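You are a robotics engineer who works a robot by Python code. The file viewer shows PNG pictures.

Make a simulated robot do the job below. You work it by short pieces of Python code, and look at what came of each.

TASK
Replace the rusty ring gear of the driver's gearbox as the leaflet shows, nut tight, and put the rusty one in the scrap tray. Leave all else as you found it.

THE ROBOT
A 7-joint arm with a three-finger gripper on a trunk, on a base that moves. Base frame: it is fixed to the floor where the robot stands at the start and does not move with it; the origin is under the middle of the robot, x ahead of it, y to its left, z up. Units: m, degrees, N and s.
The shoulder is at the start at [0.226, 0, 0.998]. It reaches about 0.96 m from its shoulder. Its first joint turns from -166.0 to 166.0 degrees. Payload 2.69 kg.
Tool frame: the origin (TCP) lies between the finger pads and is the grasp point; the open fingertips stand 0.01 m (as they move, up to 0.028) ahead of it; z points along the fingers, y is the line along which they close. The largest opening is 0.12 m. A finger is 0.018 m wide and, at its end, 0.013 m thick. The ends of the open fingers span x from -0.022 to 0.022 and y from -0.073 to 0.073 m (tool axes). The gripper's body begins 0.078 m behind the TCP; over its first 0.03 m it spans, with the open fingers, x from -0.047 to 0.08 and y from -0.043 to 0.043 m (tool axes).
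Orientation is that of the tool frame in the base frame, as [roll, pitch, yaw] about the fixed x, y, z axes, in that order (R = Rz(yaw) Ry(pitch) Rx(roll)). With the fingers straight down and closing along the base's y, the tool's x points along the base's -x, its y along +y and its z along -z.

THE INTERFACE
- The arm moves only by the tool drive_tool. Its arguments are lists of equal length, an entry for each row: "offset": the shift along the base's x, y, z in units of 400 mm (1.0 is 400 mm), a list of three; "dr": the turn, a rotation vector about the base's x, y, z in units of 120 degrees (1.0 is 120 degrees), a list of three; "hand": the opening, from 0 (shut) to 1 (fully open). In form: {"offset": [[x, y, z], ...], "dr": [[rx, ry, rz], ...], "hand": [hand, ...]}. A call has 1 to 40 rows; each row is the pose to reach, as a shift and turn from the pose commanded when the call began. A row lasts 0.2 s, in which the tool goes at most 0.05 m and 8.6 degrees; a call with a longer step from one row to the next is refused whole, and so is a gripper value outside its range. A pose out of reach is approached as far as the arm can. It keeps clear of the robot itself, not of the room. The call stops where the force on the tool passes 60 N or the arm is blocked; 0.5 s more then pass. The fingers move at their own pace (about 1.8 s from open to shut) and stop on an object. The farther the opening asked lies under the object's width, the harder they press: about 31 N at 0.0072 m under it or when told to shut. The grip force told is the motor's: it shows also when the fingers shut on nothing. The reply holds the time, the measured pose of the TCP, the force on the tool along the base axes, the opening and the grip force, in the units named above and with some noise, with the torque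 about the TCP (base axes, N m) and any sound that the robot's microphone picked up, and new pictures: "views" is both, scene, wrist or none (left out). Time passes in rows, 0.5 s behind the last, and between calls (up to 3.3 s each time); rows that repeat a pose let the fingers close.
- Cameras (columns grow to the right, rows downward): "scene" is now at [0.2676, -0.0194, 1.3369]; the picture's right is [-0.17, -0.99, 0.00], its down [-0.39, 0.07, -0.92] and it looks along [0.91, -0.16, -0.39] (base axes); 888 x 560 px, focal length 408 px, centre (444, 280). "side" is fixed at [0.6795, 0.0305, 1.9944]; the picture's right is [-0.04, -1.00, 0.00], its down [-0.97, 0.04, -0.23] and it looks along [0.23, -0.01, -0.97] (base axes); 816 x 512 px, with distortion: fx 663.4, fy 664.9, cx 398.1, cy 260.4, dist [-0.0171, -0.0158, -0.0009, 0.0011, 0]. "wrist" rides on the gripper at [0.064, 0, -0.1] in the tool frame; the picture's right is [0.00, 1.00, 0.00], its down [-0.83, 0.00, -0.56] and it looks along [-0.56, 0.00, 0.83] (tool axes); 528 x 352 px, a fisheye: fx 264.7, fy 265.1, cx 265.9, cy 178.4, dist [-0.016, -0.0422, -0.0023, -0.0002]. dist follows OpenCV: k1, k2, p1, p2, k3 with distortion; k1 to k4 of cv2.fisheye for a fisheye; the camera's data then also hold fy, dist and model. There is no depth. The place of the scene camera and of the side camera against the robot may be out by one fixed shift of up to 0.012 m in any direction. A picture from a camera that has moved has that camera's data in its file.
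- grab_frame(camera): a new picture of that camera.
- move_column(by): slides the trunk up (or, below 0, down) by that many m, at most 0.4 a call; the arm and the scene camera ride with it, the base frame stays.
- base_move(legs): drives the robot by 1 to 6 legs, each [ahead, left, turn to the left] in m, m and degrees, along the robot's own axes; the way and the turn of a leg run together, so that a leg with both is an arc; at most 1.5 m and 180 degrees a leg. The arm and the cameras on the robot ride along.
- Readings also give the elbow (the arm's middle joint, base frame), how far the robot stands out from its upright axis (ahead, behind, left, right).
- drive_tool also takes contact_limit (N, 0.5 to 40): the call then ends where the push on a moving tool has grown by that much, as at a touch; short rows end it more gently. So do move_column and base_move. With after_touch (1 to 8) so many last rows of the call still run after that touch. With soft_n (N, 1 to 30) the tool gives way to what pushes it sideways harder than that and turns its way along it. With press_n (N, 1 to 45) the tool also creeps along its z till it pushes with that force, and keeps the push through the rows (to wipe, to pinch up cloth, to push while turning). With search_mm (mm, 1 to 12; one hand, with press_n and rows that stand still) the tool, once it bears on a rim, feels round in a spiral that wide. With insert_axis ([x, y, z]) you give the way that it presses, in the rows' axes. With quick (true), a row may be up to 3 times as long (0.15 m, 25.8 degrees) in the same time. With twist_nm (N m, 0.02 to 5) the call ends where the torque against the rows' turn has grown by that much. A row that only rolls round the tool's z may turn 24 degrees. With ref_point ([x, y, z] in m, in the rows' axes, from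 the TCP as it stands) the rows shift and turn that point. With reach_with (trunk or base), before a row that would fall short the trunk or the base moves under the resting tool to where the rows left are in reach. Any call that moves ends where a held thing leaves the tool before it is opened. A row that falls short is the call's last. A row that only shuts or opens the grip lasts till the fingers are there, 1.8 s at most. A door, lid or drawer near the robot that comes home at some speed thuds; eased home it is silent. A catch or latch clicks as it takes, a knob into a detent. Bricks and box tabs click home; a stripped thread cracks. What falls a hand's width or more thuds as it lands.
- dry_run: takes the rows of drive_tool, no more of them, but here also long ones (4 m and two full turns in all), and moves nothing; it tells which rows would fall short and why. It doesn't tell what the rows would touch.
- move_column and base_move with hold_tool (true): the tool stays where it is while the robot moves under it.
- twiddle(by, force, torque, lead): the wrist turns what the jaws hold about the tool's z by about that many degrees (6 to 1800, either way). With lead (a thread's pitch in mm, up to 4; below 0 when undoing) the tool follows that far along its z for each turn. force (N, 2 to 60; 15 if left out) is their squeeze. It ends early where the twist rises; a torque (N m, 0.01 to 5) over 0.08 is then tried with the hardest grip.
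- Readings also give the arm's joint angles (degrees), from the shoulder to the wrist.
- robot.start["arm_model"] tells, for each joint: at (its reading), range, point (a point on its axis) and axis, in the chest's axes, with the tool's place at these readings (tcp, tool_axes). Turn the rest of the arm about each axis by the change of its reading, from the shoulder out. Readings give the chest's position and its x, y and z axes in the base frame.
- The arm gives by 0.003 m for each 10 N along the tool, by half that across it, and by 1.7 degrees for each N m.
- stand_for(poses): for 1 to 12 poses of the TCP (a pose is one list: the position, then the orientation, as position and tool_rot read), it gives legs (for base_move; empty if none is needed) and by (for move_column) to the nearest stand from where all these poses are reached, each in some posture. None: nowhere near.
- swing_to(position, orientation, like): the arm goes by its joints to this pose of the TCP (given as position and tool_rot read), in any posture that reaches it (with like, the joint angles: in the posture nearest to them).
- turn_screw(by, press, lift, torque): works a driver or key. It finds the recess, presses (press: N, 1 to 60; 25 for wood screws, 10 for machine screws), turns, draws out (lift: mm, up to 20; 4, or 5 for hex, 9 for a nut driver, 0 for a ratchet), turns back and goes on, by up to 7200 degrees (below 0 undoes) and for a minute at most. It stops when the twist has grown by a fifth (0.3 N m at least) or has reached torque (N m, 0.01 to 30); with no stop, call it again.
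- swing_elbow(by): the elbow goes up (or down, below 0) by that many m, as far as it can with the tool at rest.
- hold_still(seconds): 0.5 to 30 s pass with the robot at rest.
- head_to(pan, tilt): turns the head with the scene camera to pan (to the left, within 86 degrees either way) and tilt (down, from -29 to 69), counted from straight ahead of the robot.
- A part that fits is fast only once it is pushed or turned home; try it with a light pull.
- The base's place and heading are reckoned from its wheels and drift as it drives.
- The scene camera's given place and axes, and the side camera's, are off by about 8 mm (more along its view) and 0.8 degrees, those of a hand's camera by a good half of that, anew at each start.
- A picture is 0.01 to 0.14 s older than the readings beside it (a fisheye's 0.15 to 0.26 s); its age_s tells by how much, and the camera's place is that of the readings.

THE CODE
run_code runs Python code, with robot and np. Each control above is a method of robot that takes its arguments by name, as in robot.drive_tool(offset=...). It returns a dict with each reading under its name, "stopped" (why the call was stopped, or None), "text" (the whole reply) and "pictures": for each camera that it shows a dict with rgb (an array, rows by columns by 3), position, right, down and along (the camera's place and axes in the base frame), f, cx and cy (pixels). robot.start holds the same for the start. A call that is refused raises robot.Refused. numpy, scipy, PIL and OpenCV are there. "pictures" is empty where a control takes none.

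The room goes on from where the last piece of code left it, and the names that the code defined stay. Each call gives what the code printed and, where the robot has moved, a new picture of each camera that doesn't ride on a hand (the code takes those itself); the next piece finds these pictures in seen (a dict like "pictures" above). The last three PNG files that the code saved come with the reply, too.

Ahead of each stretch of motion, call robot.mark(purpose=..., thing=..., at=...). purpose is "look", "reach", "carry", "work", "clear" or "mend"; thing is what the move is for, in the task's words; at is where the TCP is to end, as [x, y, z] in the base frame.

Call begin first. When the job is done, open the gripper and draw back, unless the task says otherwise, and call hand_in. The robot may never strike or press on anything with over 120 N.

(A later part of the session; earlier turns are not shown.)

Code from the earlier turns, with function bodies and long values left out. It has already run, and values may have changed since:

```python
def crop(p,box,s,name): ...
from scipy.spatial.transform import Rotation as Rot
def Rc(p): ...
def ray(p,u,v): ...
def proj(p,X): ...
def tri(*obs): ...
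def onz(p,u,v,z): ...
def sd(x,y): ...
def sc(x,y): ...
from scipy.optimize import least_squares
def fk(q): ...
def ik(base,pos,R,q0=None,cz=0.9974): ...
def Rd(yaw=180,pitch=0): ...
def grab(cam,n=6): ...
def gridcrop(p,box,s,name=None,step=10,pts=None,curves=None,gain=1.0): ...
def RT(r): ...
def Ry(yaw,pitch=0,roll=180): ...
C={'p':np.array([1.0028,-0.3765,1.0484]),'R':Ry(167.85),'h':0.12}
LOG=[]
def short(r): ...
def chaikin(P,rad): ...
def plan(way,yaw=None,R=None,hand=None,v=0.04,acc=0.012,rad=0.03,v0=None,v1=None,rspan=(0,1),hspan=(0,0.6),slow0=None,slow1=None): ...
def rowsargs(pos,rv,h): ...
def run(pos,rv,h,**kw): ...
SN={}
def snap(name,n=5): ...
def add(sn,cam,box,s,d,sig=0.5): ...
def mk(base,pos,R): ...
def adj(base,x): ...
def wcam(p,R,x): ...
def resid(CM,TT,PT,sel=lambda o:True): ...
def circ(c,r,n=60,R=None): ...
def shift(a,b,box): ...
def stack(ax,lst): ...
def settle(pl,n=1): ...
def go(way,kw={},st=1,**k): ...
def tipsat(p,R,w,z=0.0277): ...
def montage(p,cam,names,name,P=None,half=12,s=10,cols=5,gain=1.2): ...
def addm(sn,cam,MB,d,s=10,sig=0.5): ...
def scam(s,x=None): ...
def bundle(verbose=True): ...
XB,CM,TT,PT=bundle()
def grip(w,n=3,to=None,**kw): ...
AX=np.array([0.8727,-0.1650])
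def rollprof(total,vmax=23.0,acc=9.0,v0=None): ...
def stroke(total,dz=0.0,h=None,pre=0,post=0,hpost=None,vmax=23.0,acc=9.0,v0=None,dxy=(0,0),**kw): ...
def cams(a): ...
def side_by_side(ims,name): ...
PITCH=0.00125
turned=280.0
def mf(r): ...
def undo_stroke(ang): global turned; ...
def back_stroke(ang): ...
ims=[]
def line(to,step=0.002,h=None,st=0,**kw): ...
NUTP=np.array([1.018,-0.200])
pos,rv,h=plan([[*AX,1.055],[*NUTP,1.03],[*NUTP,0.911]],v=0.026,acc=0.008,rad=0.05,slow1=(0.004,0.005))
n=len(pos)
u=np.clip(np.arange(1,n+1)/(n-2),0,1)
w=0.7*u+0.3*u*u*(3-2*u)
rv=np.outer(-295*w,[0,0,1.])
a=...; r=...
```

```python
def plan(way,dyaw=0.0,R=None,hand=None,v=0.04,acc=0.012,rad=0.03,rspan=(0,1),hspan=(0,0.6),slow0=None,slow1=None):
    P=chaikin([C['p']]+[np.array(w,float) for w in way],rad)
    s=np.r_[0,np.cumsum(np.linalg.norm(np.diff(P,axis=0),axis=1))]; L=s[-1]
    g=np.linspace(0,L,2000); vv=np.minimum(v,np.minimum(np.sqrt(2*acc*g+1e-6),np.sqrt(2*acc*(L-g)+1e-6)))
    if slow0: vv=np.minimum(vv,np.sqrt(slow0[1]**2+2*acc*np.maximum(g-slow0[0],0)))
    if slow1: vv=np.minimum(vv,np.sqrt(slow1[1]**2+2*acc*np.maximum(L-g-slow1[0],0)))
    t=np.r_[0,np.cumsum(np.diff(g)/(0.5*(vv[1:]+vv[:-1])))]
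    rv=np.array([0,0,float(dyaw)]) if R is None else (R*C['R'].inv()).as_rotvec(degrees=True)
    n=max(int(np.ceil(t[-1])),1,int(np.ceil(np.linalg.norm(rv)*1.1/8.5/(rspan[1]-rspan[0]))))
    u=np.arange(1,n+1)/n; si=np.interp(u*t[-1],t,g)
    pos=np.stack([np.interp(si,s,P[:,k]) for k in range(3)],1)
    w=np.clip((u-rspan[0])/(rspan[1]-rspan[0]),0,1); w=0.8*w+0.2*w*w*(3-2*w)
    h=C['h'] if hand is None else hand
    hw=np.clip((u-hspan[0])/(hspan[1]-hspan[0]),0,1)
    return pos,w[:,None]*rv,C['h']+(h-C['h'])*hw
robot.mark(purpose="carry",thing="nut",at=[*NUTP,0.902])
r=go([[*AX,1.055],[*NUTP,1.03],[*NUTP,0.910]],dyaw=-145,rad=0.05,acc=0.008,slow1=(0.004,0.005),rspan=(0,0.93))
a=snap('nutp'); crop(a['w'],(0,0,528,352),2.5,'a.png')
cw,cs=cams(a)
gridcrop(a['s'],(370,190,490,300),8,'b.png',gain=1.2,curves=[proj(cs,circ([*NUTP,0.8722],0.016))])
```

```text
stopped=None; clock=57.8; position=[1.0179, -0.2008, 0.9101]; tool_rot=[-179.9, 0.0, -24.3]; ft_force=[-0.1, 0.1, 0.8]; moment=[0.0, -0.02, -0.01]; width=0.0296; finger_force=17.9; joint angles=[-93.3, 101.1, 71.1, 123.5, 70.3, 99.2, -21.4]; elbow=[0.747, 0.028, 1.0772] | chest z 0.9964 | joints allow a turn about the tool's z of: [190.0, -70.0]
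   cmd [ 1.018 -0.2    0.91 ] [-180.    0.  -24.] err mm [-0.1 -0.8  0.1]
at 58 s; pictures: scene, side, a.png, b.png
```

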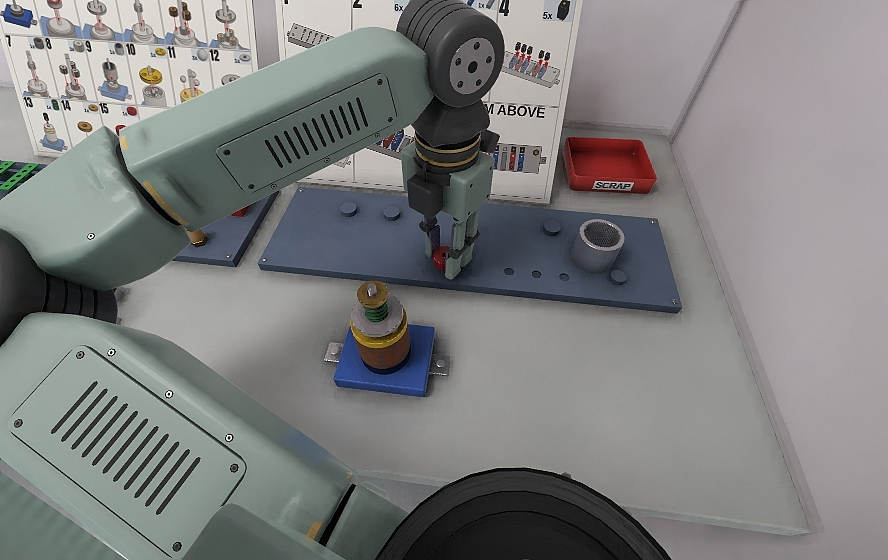

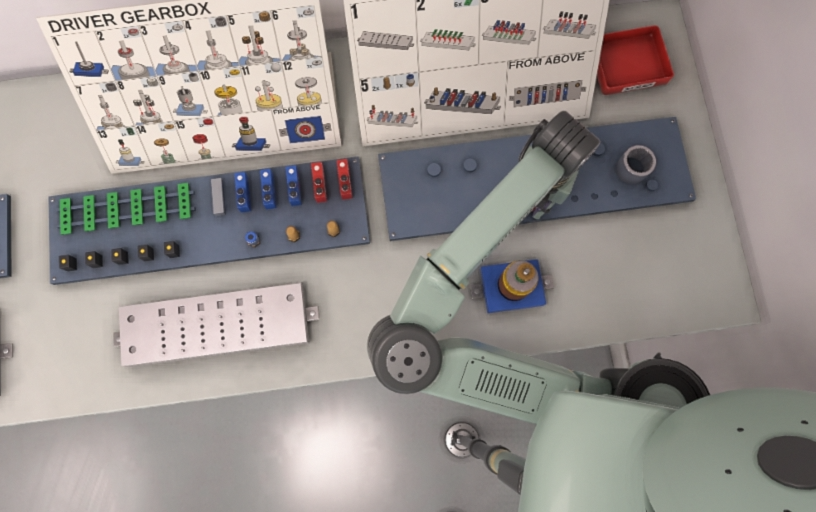

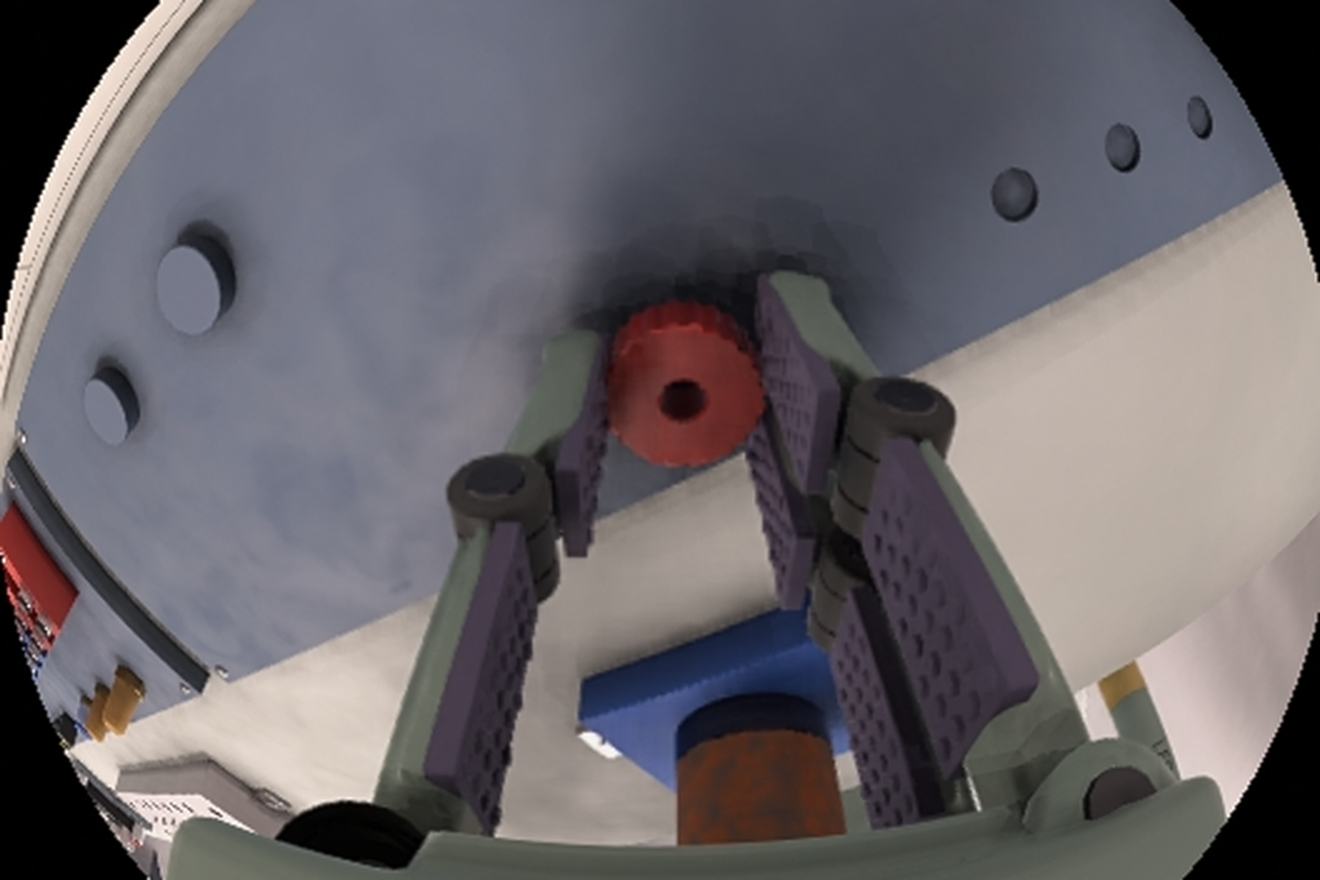

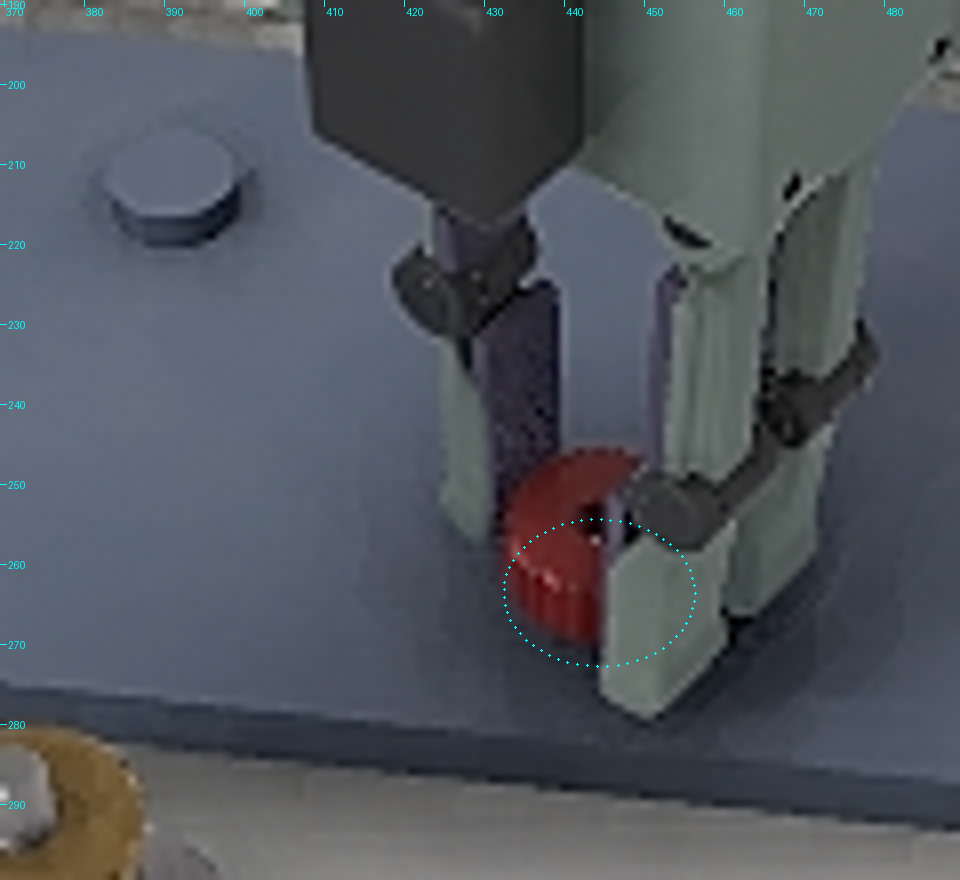

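```python
r=line([*NUTP,0.898],step=0.002,contact_limit=3)
b=snap('nutdown')
gridcrop(b['s'],(0,0,270,165),5.5,'a.png',step=0)
cw,cs=cams(b)
zt=PT['nut'][2]
gridcrop(b['s'],(345,270,415,355),13,'b.png',gain=1.2,curves=[proj(cs,circ([*PT['nut'][:2],z],rr,40)) for z,rr in[(zt-0.012,0.0135),(zt-0.002,0.003)]])
MB=montage(SN['nutp']['w'],cams(SN['nutp'])[0],['A','B','h1','h2','h3','sFL','m2'],'c.png',half=22,s=7,cols=4)
```

```text
resynced
stopped=stopped in row 6: the force on the tool changed by as much as was asked; the commanded pose now lies on the row's line, as far along as the tool got; clock=59.6; position=[1.0179, -0.2001, 0.9022]; tool_rot=[-179.8, -0.1, -24.1]; ft_force=[-0.4, 0.0, 0.8]; moment=[-0.06, 0.02, -0.02]; width=0.0296; finger_force=18.0; joint angles=[-93.4, 100.6, 72.0, 124.0, 71.1, 98.6, -21.6]; elbow=[0.7501, 0.0302, 1.0731] | chest z 0.9964 | joints allow a turn about the tool's z of: [190.0, -80.0] / stopped in row 6: the force on the tool changed by as much as was asked; the commanded pose now lies on the row's line, as far along as the tool got
   cmd [ 1.0179 -0.2001  0.9022] [-179.8   -0.1  -24.1] err mm [0. 0. 0.]
A cross at 160 158; B cross at 470 160; h1 cross at 791 160; h2 cross at 1105 159; h3 cross at 157 475; sFL cross at 473 472; m2 cross at 789 471;
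at 60 s; pictures: scene, side, a.png, b.png, c.png
```

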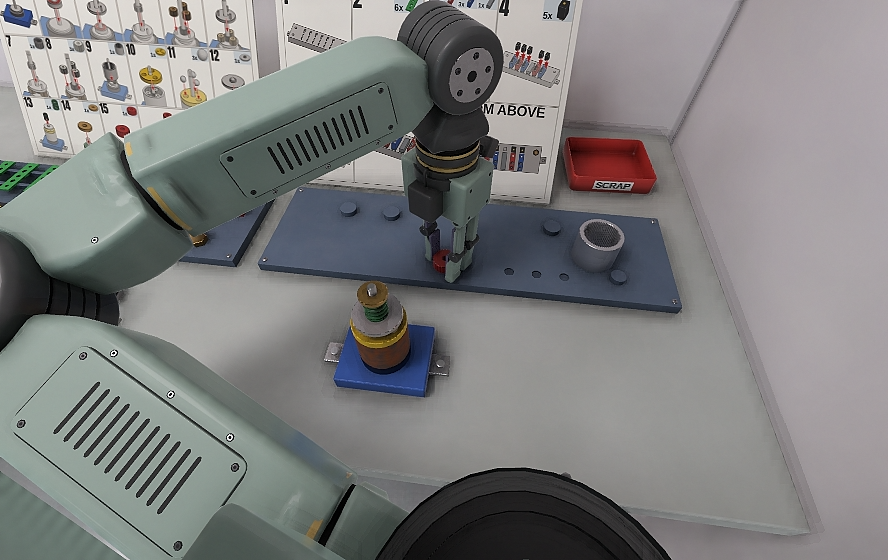

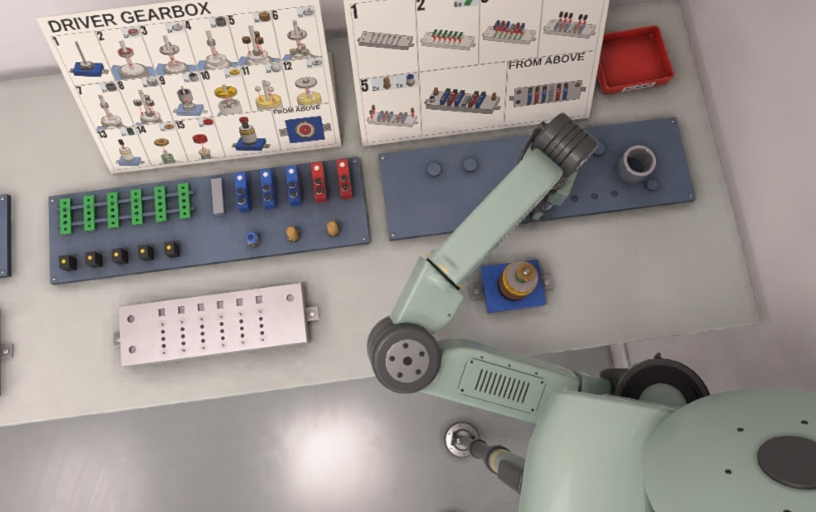

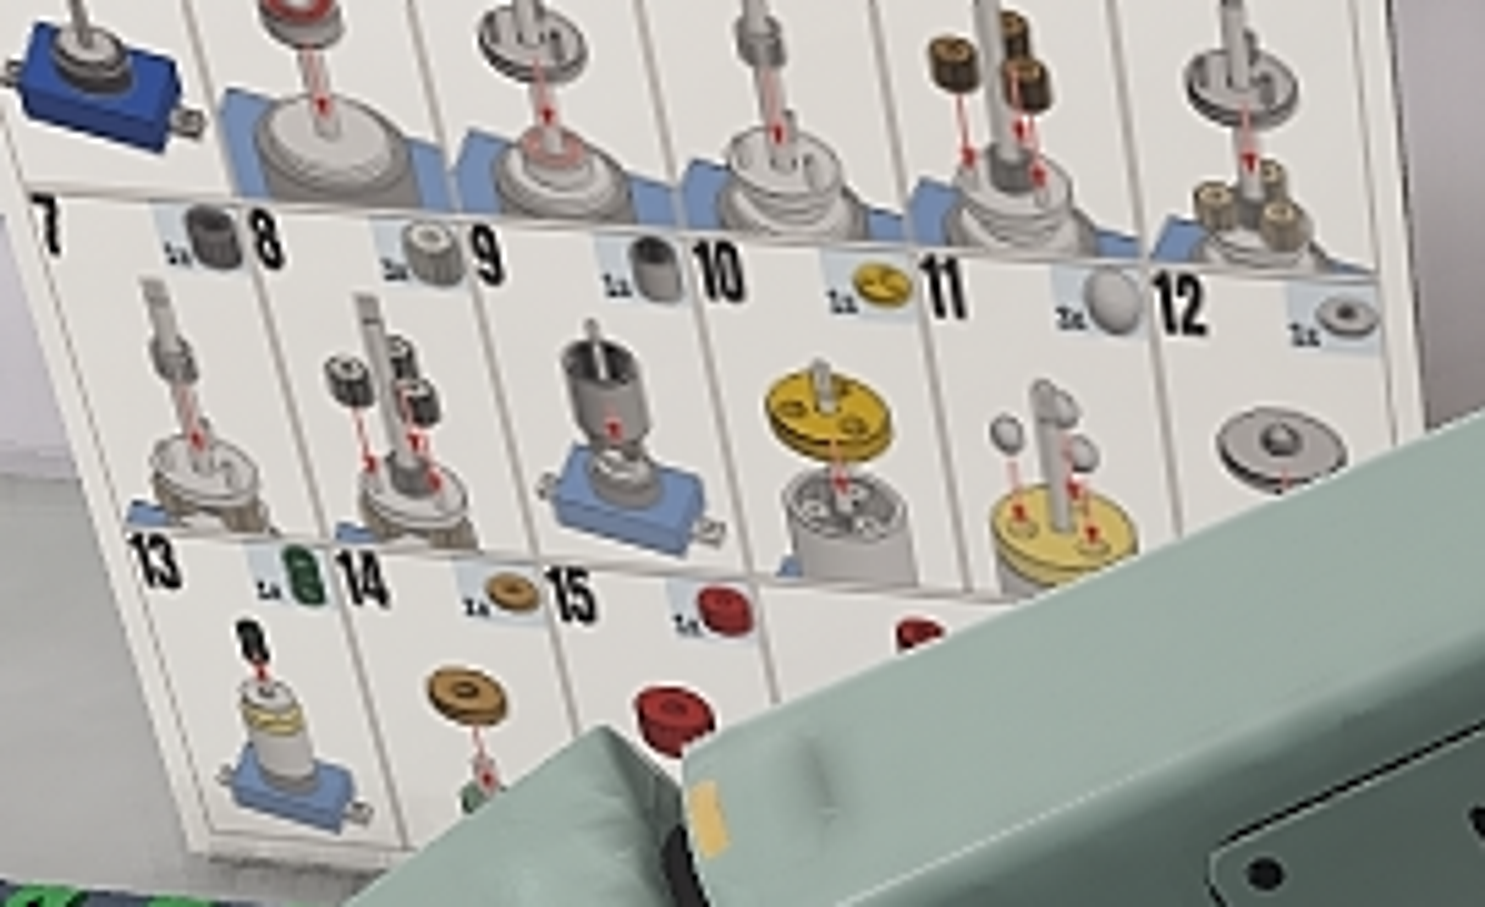

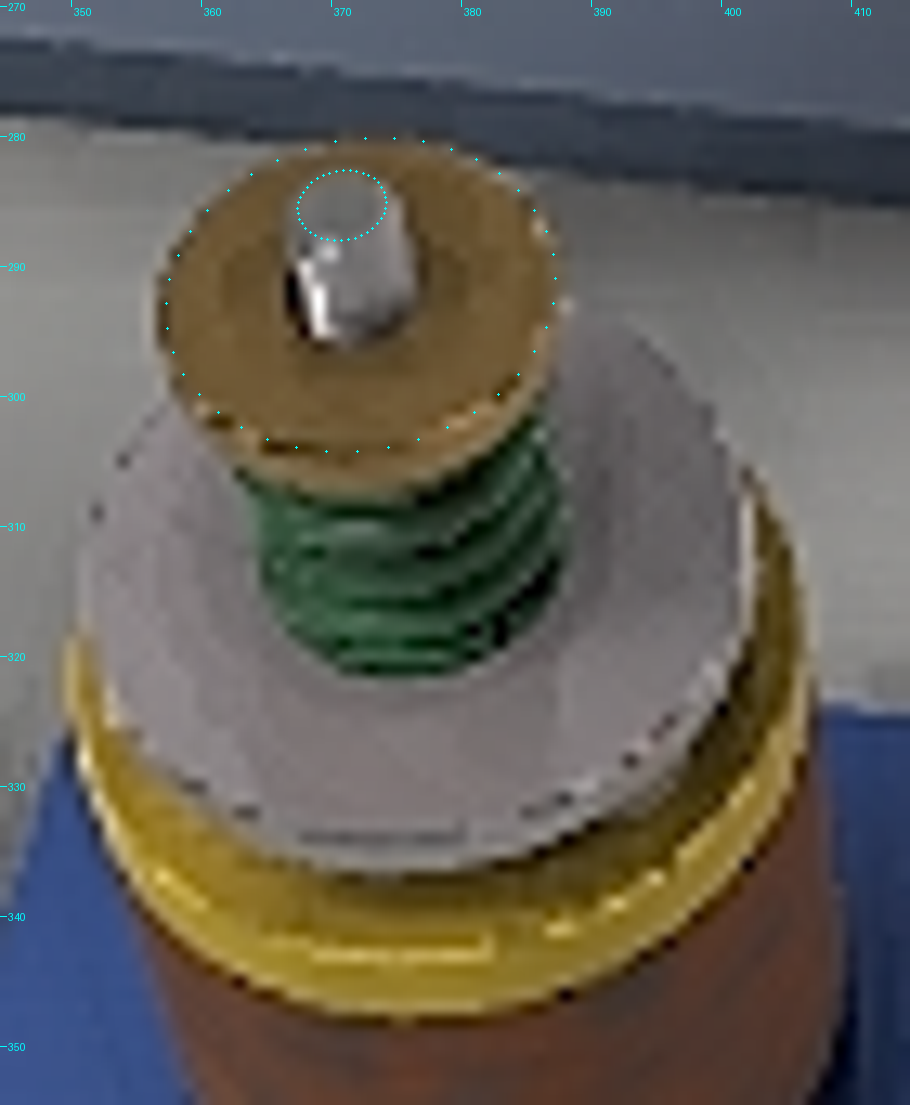

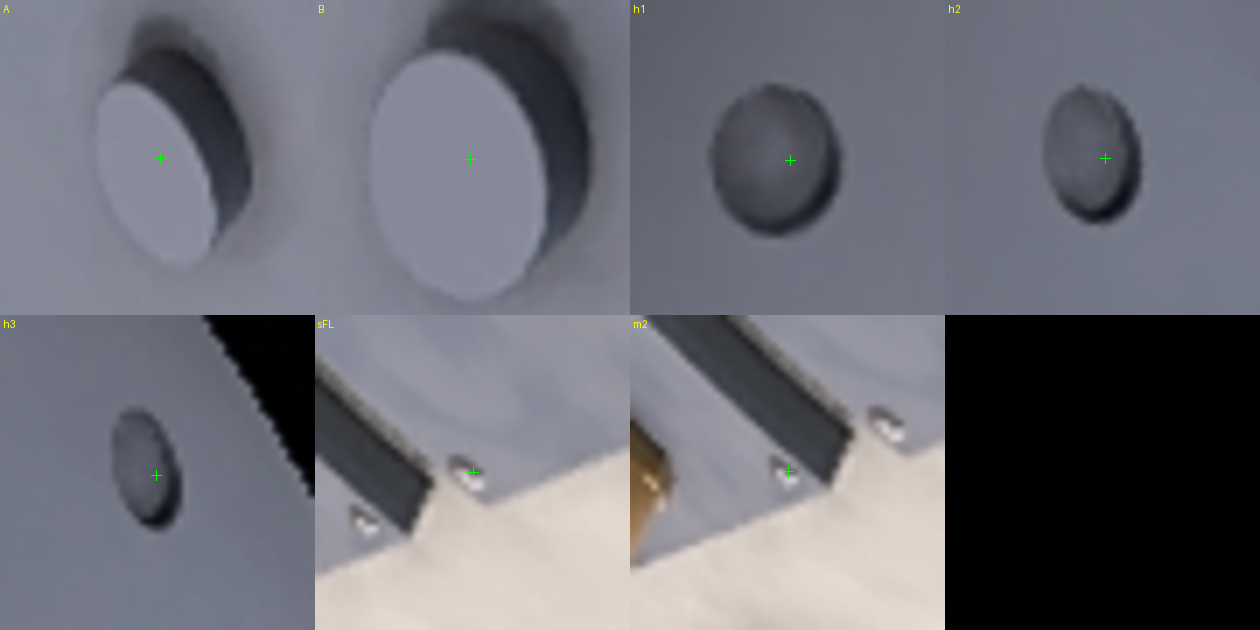

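```python
C['R']=Ry(-24); C['p'][:2]=NUTP; SN['nutdown']['R']=C['R']; SN['nutdown']['p']=C['p'].copy()
def run(pos,rv,h,**kw):
    pos=np.array(pos,float); rv=np.array(rv,float)
    r=robot.drive_tool(**rowsargs(pos,rv,h),**kw)
    m=np.array(r['position']); mR=Rot.from_euler('xyz',r['tool_rot'],degrees=True)
    if kw.get('press_n') or kw.get('soft_n') or (r['stopped'] and "row's line" not in r['stopped']):
        C['p']=m; C['R']=mR; print('RESYNCED to readings')
    elif r['stopped']:
        P=np.r_[[C['p']],pos]; V=np.r_[[[0,0,0]],rv]; t=np.linspace(0,len(P)-1,4000)
        Pi=np.stack([np.interp(t,np.arange(len(P)),P[:,k]) for k in range(3)],1); Vi=np.stack([np.interp(t,np.arange(len(P)),V[:,k]) for k in range(3)],1)
        Ri=Rot.from_rotvec(Vi,degrees=True)*C['R']
        j=np.argmin(np.linalg.norm(Pi-m,axis=1)**2+(0.2*(Ri*mR.inv()).magnitude())**2)
        C['p']=Pi[j]; C['R']=Ri[int(j)]
    else:
        C['p']=np.array(pos[-1]); C['R']=Rot.from_rotvec(rv[-1],degrees=True)*C['R']
    C['h']=float(h[-1]); C['r']=r
    LOG.append((dict(C),r)); short(r); print('   cmd',C['p'],C['R'].as_euler('xyz',degrees=True).round(2),'err mm',((m-C['p'])*1000).round(1))
    return r
def short(r):
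    keys=['clock','position','tool_rot','ft_force','mean force','moment','width','finger_force']
    known=keys+['joint angles','elbow','trunk travel left (down, up)','robot x, y, heading','stands out','chest position','chest axes','head pan, tilt',"joints allow a turn about the tool's z of"]
    print('; '.join(f"{k}={r.get(k)}" for k in keys if k in r),'| j',[int(x) for x in r['joint angles']],'|',' / '.join(l for l in r['text'].split('\n') if l.split(':')[0] not in known))
addm('nutp','w',MB,dict(A=(157,175),B=(458,175),h1=(777,160),h2=(1093,154),h3=(146,469),sFL=(466,474),m2=(783,472)),s=7)
SN['nutp']['sp']=0.0007
XB,CM,TT,PT=bundle()
```

```text
rms 0.39250863233229427
wrist [ 0.1 -4.   5.8] [-0.36  0.23  0.22] +- [0.4 0.3 0.5] [0.16 0.13 0.11]
scene [-3.7  2.8  9.6] [-0.36  0.12 -0.53] +- [1.1 1.2 1.2] [0.17 0.14 0.11]
n1 [ 0.   0.2 -0.1] [-0.03 -0.    0.12] tipz 10.0 w 0.1199
n2 [-0.1  0.2  0. ] [ 0.01  0.01 -0.  ] tipz 27.6 w 0.0561
n2w [ 1.9 -2.9 -0.8] [ 0.12  0.16 -0.54] tipz 27.6 w 0.0561
n3 [ 0.1 -0.1  0.1] [ 0.01 -0.04 -0.  ] tipz 27.6 w 0.0459
nutp [ 0.  -0.6 -0.1] [-0.05  0.01 -0.07] tipz 27.6 w 0.0296
A [ 1.0839 -0.0378  0.8797] [0.9 1.1 0.9]
B [ 1.0909 -0.1026  0.8797] [0.8 0.7 0.9]
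Cc [ 1.1157 -0.3337  0.8797] [0.9 0.7 1. ]
D [ 1.0452 -0.4238  0.8797] [0.8 0.8 1. ]
bBL [ 0.9057 -0.1123  0.8774] [0.8 0.7 1.3]
bBR [ 0.9165 -0.2107  0.8774] [0.8 0.5 1.3]
bFL [ 0.8283 -0.1203  0.8774] [0.6 0.6 1.3]
bFR [ 0.839  -0.2185  0.8774] [0.6 0.5 1.3]
cL [ 0.8658 -0.1036  0.8657] [0.7 0.7 1.4]
cR [ 0.879  -0.227   0.8657] [0.7 0.5 1.4]
h1 [ 1.0258 -0.285   0.8719] [0.6 0.5 0.8]
h2 [ 1.0296 -0.3209  0.8718] [0.6 0.6 0.8]
h3 [ 1.0333 -0.3567  0.8718] [0.7 0.6 0.8]
m2 [0.9634 0.0881 0.8727] [0.9 1.4 1. ]
nut [ 0.8728 -0.1651  1.0035] [0.8 0.5 1.4]
red1 [1.0906 0.1242 0.9003] [4.4 4.8 4.1]
red2 [1.0858 0.1688 0.9003] [4.5 5.4 4.1]
ring [ 1.0773 -0.3915  0.915 ] [1.1 0.7 1.3]
sBR [ 1.1681 -0.4779  0.8727] [1.3 1.1 1.1]
sFL [0.9689 0.0375 0.8727] [0.8 1.1 1. ]
sFR [ 1.0254 -0.4934  0.8727] [0.9 1.  1. ]
at 60 s; pictures: none, as the robot has not moved
```

```python
def cat(*pls): return tuple(np.concatenate([p[k] for p in pls]) for k in range(3))
def opengo(wopen,way,st=1,kw={},**k):
    """open where it stands, then travel"""
    first=(np.array([C['p']]),np.zeros((1,3)),np.array([wopen])); h0=C['h']; C['h']=wopen
    pl=plan(way,**k); C['h']=h0
    pl=cat(first,pl)
    return run(*(settle(pl,st) if st else pl),**kw)
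AX=np.array([0.8728,-0.1648])
robot.mark(purpose="clear",thing="nut",at=[*NUTP,0.93])
r=opengo(0.040,[[*NUTP,0.935]],st=0,acc=0.02) if 0 else None
robot.mark(purpose="reach",thing="washer",at=[*AX,1.0145])
r=opengo(0.040,[[*NUTP,1.052],[*AX,1.052],[*AX,1.0145]],dyaw=-150,rad=[0.08,0.022],acc=0.008,slow1=(0.012,0.007),rspan=(0.05,0.95))
a=snap('wa0'); cw,cs=cams(a)
cc=[circ([*AX,0.9916],0.014),circ([*AX,1.0015],0.003,16)]
ft=tipsat(C['p'],C['R'],r['width'])
gridcrop(a['w'],(215,95,335,205),10,'a.png',pts=proj(cw,ft),curves=[proj(cw,c) for c in cc],gain=1.2)
gridcrop(a['s'],(325,240,475,350),9,'b.png',pts=proj(cs,ft),curves=[proj(cs,c) for c in cc+[circ([*NUTP,0.884],0.016)]],gain=1.2)
```

```text
clock=64.7; position=[0.8734, -0.1644, 1.0148]; tool_rot=[-179.8, -0.3, -174.2]; ft_force=[-0.3, -0.2, -0.1]; moment=[0.04, -0.03, -0.02]; width=0.0402; finger_force=0.0 | j [-118, 106, 48, 130, 48, 107, 137] | 
   cmd [ 0.8728 -0.1648  1.0145] [ 180.    0. -174.] err mm [0.6 0.4 0.3]
at 65 s; pictures: scene, side, a.png, b.png
```

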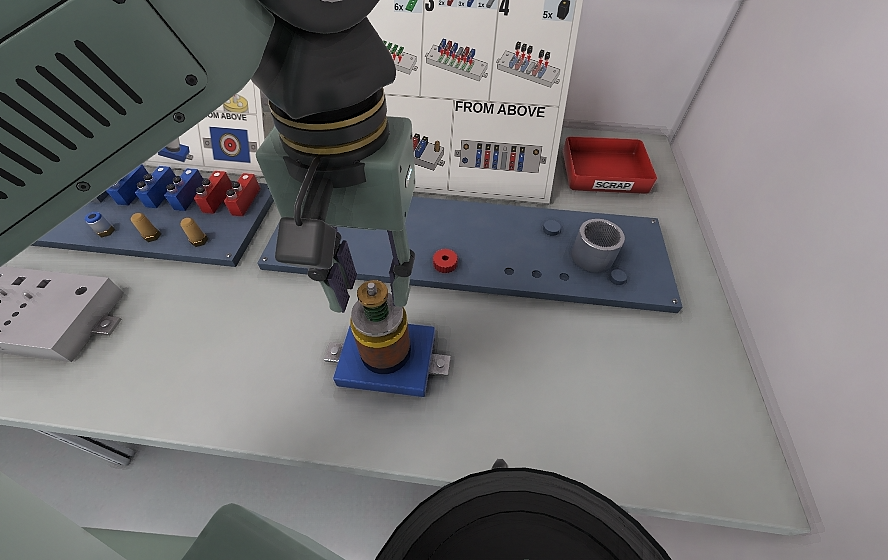

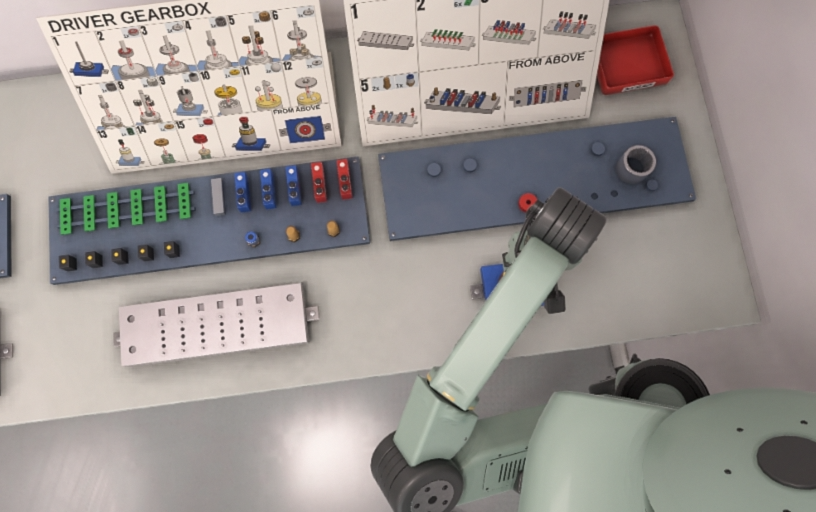

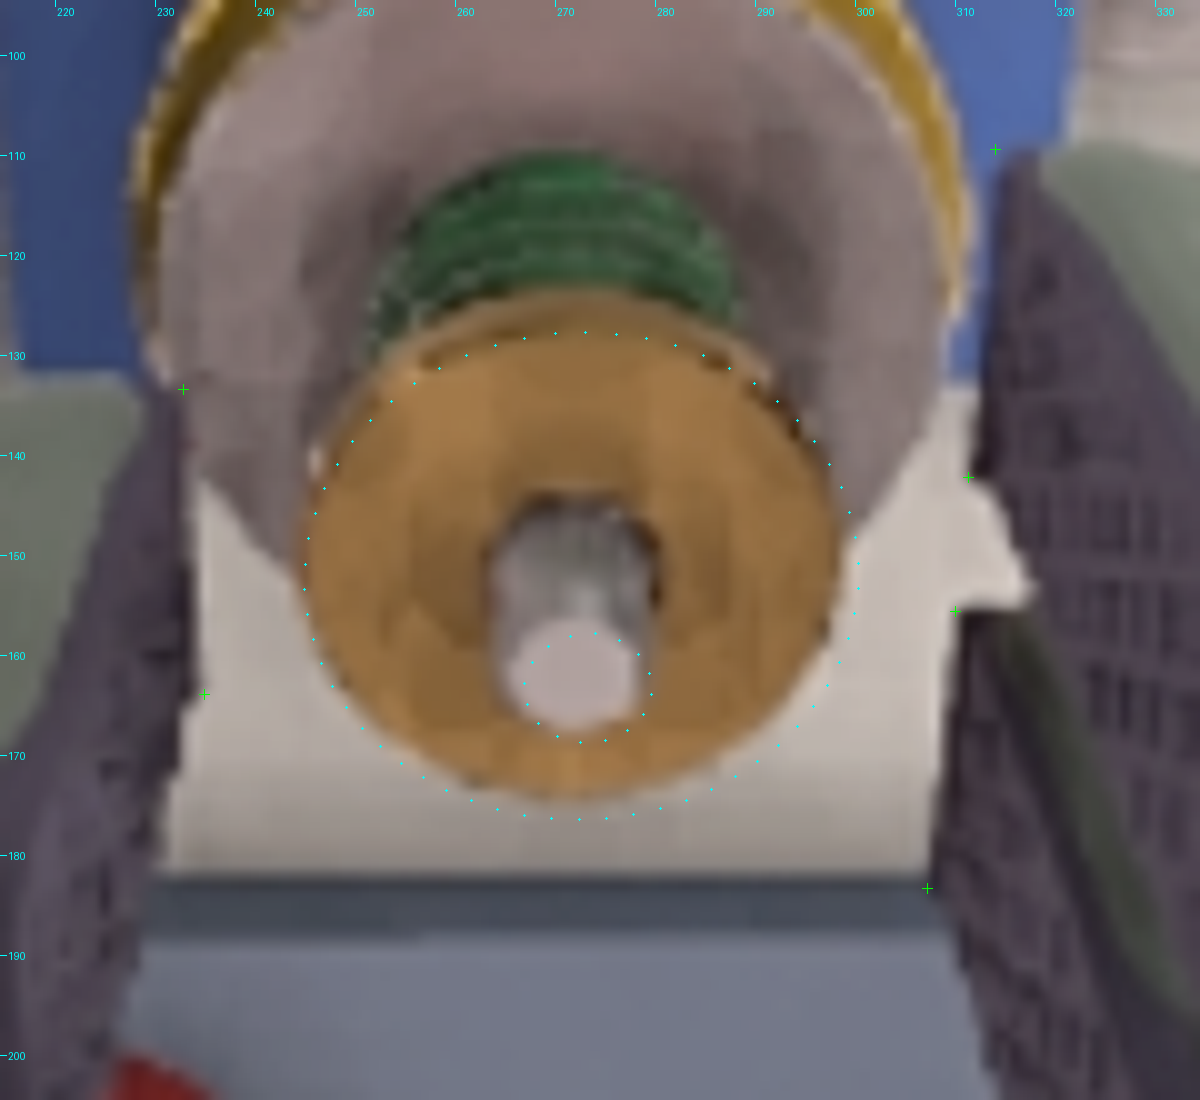

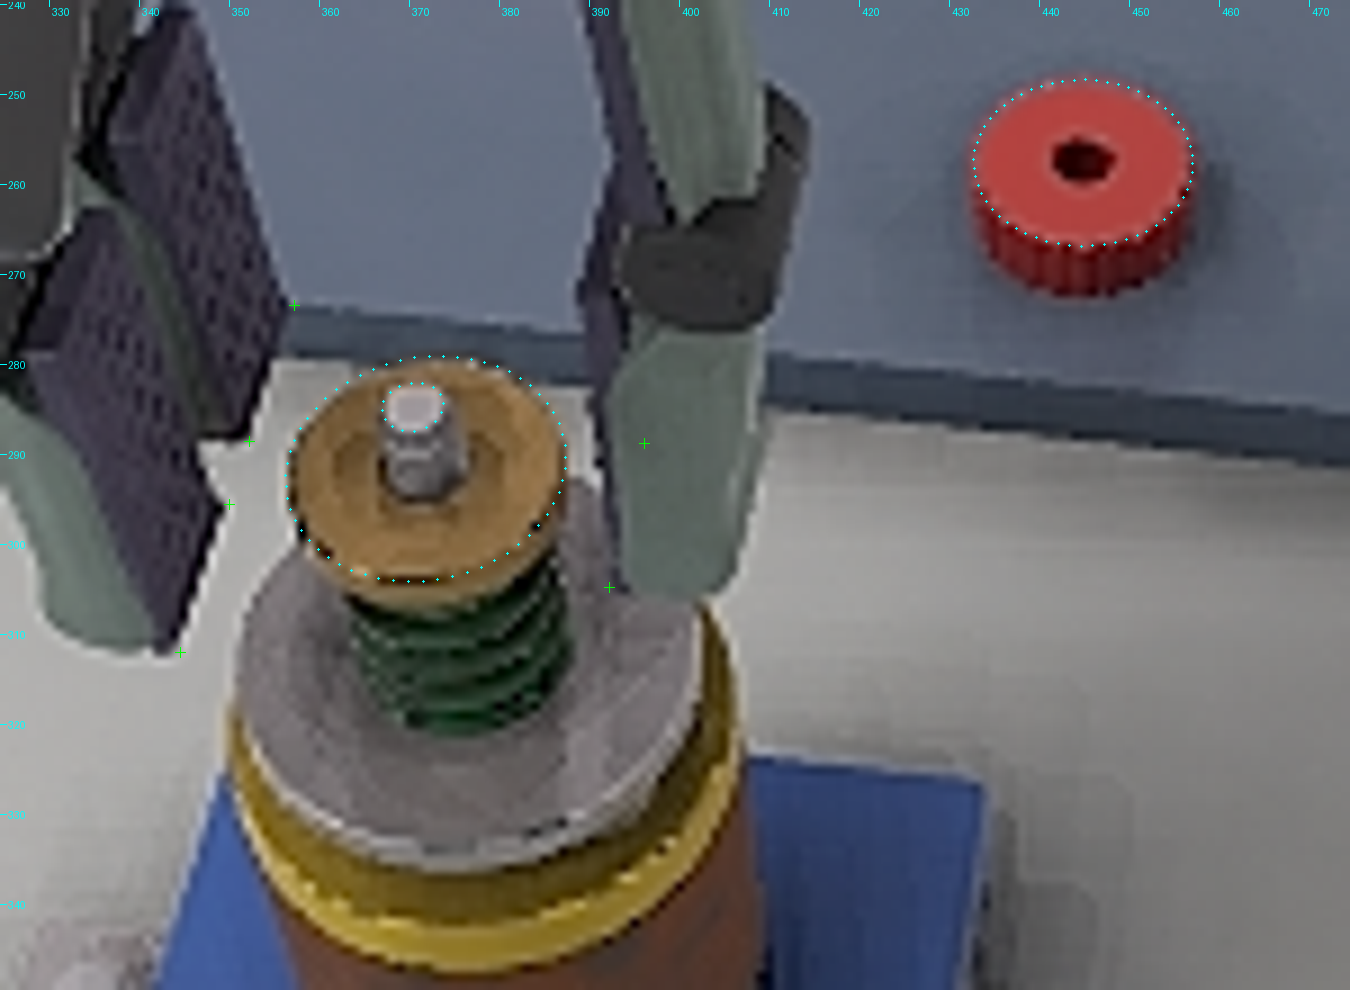

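```python
from scipy.ndimage import map_coordinates, gaussian_filter
def edges(p,cam,c,r,arcs,n=72,win=3.0,sign=None):
    """edge points near a level circle; arcs in degrees, measured from the direction towards the camera"""
    img=gaussian_filter(p['rgb'].astype(float),(0.5,0.5,0)); c=np.array(c,float)
    a0=np.arctan2(*(np.array(cam['position'])-c)[[1,0]])
    t=np.concatenate([np.arange(a,b+.01,360/n) for a,b in arcs]); t=np.radians(t)+a0
    e=np.stack([np.cos(t),np.sin(t),0*t],1); uv=proj(cam,c+r*e); tg=proj(cam,c+r*np.stack([np.cos(t+.01),np.sin(t+.01),0*t],1))-uv
    nr=np.stack([tg[:,1],-tg[:,0]],1); nr/=np.linalg.norm(nr,axis=1)[:,None]; nr*=np.sign(np.sum(nr*(uv-proj(cam,c)),1))[:,None]
    s=np.arange(-win-.5,win+.51,0.1); out=[]
    for q,m in zip(uv,nr):
        pr=np.stack([map_coordinates(img[:,:,k],[q[1]+s*m[1],q[0]+s*m[0]],order=1) for k in range(3)],1)
        d=pr[10:]-pr[:-10]; g=np.linalg.norm(d,axis=1) if sign is None else d@np.array(sign,float)
        j=np.argmax(g); w=np.clip(g-0.6*g[j],0,None)*(np.abs(np.arange(len(g))-j)<10)
        if g[j]>3: out.append(q+m*(w@s[5:-5]/w.sum()))
    return np.array(out)
def fitc(p,cam,c,r,arcs,free_r=False,win=3.0,sign=None,it=2):
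    c=np.array(c,float)
    for k in range(it):
        E=edges(p,cam,c,r,arcs,win=win if k==0 else 1.5,sign=sign); Q=np.array([onz(cam,u,v,c[2]) for u,v in E])
        f=lambda x:(np.hypot(Q[:,0]-x[0],Q[:,1]-x[1])-(x[2] if free_r else r))*1000
        s=least_squares(f,[c[0],c[1],r],loss='cauchy',f_scale=0.2,x_scale=0.001); c[:2]=s.x[:2]; r=s.x[2] if free_r else r
    return c,r,float(np.median(np.abs(s.fun))),E
def intool(a,X): return a['R'].inv().apply(np.array(X)-a['p'])*1000
def fitshow(a,c,r,arcs,name=None,free_r=False,win=3.0,sign=None,label='',extra=[],s=None,cam='w',gain=1.25):
    cm=cams(a)[0 if cam=='w' else 1]; c2,r2,res,E=fitc(a[cam],cm,c,r,arcs,free_r,win,sign)
    print(label,'centre',c2,'r',round(r2*1000,2),'res',round(res,2),'in tool',intool(a,c2).round(2))
    cv=proj(cm,circ(c2,r2)); lo=cv.min(0)-22; hi=cv.max(0)+22; box=(int(lo[0]),int(lo[1]),int(hi[0]),int(hi[1]))
    im=gridcrop(a[cam],box,s or max(3,int(900/(box[2]-box[0]))),name,gain=gain,curves=[cv]+[proj(cm,circ([c2[0],c2[1],z],rr,30)) for z,rr in extra])
    return c2,r2,im
c,rr,im=fitshow(SN['wa0'],[*AX,0.9916],0.014,[(80,280)],free_r=True,label='washer')
robot.mark(purpose="reach",thing="washer",at=[*AX,1.0145])
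r=grip(0.0235,n=2,to=[AX[0]-0.0005,AX[1]-0.0005,1.0143])
a=snap('wa1'); c,rr,im=fitshow(a,[*AX,0.9916],0.0139,[(115,245)],'a.png',label='washer held')
if r['finger_force']>5 and r['width']>0.025:
    PB=PT['B'][:2]
    robot.mark(purpose="carry",thing="washer",at=[*PB,0.9065])
    r=go([[*C['p'][:2],1.05],[*PB,1.04],[*PB,0.914]],rad=[0.018,0.08],slow0=(0.014,0.006),slow1=(0.004,0.005))
    a=snap('wa2'); cw,cs=cams(a)
    gridcrop(a['w'],(205,75,345,215),8,'b.png',gain=1.3,curves=[proj(cw,circ(PT['B'],0.012)),proj(cw,circ(C['p']-[0,0,0.0227],0.0139))])
    gridcrop(a['s'],(350,165,430,245),12,'c.png',gain=1.3)
```

```text
washer centre [ 0.8717 -0.1655  0.9916] r 13.78 res 0.07 in tool [ 1.16 -0.59 22.9 ]
clock=65.7; position=[0.8735, -0.1656, 1.0148]; tool_rot=[-179.8, -0.2, -174.1]; ft_force=[-0.3, -0.4, 0.2]; moment=[0.01, 0.01, -0.01]; width=0.0265; finger_force=8.8 | j [-118, 106, 48, 130, 47, 107, 136] | 
   cmd [ 0.8723 -0.1653  1.0143] [ 180.    0. -174.] err mm [ 1.2 -0.3  0.5]
washer held centre [ 0.8713 -0.1648  0.9916] r 13.9 res 0.09 in tool [ 0.96  0.65 22.7 ]
clock=69.0; position=[1.0909, -0.1011, 0.9163]; tool_rot=[-179.9, -0.1, -174.1]; ft_force=[-0.3, -0.3, 0.0]; moment=[0.0, -0.01, 0.02]; width=0.0263; finger_force=9.0 | j [-91, 103, 77, 103, 74, 98, 147] | 
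   cmd [ 1.0909 -0.1026  0.914 ] [ 180.    0. -174.] err mm [0.  1.5 2.3]
at 69 s; pictures: scene, side, a.png, b.png, c.png
```

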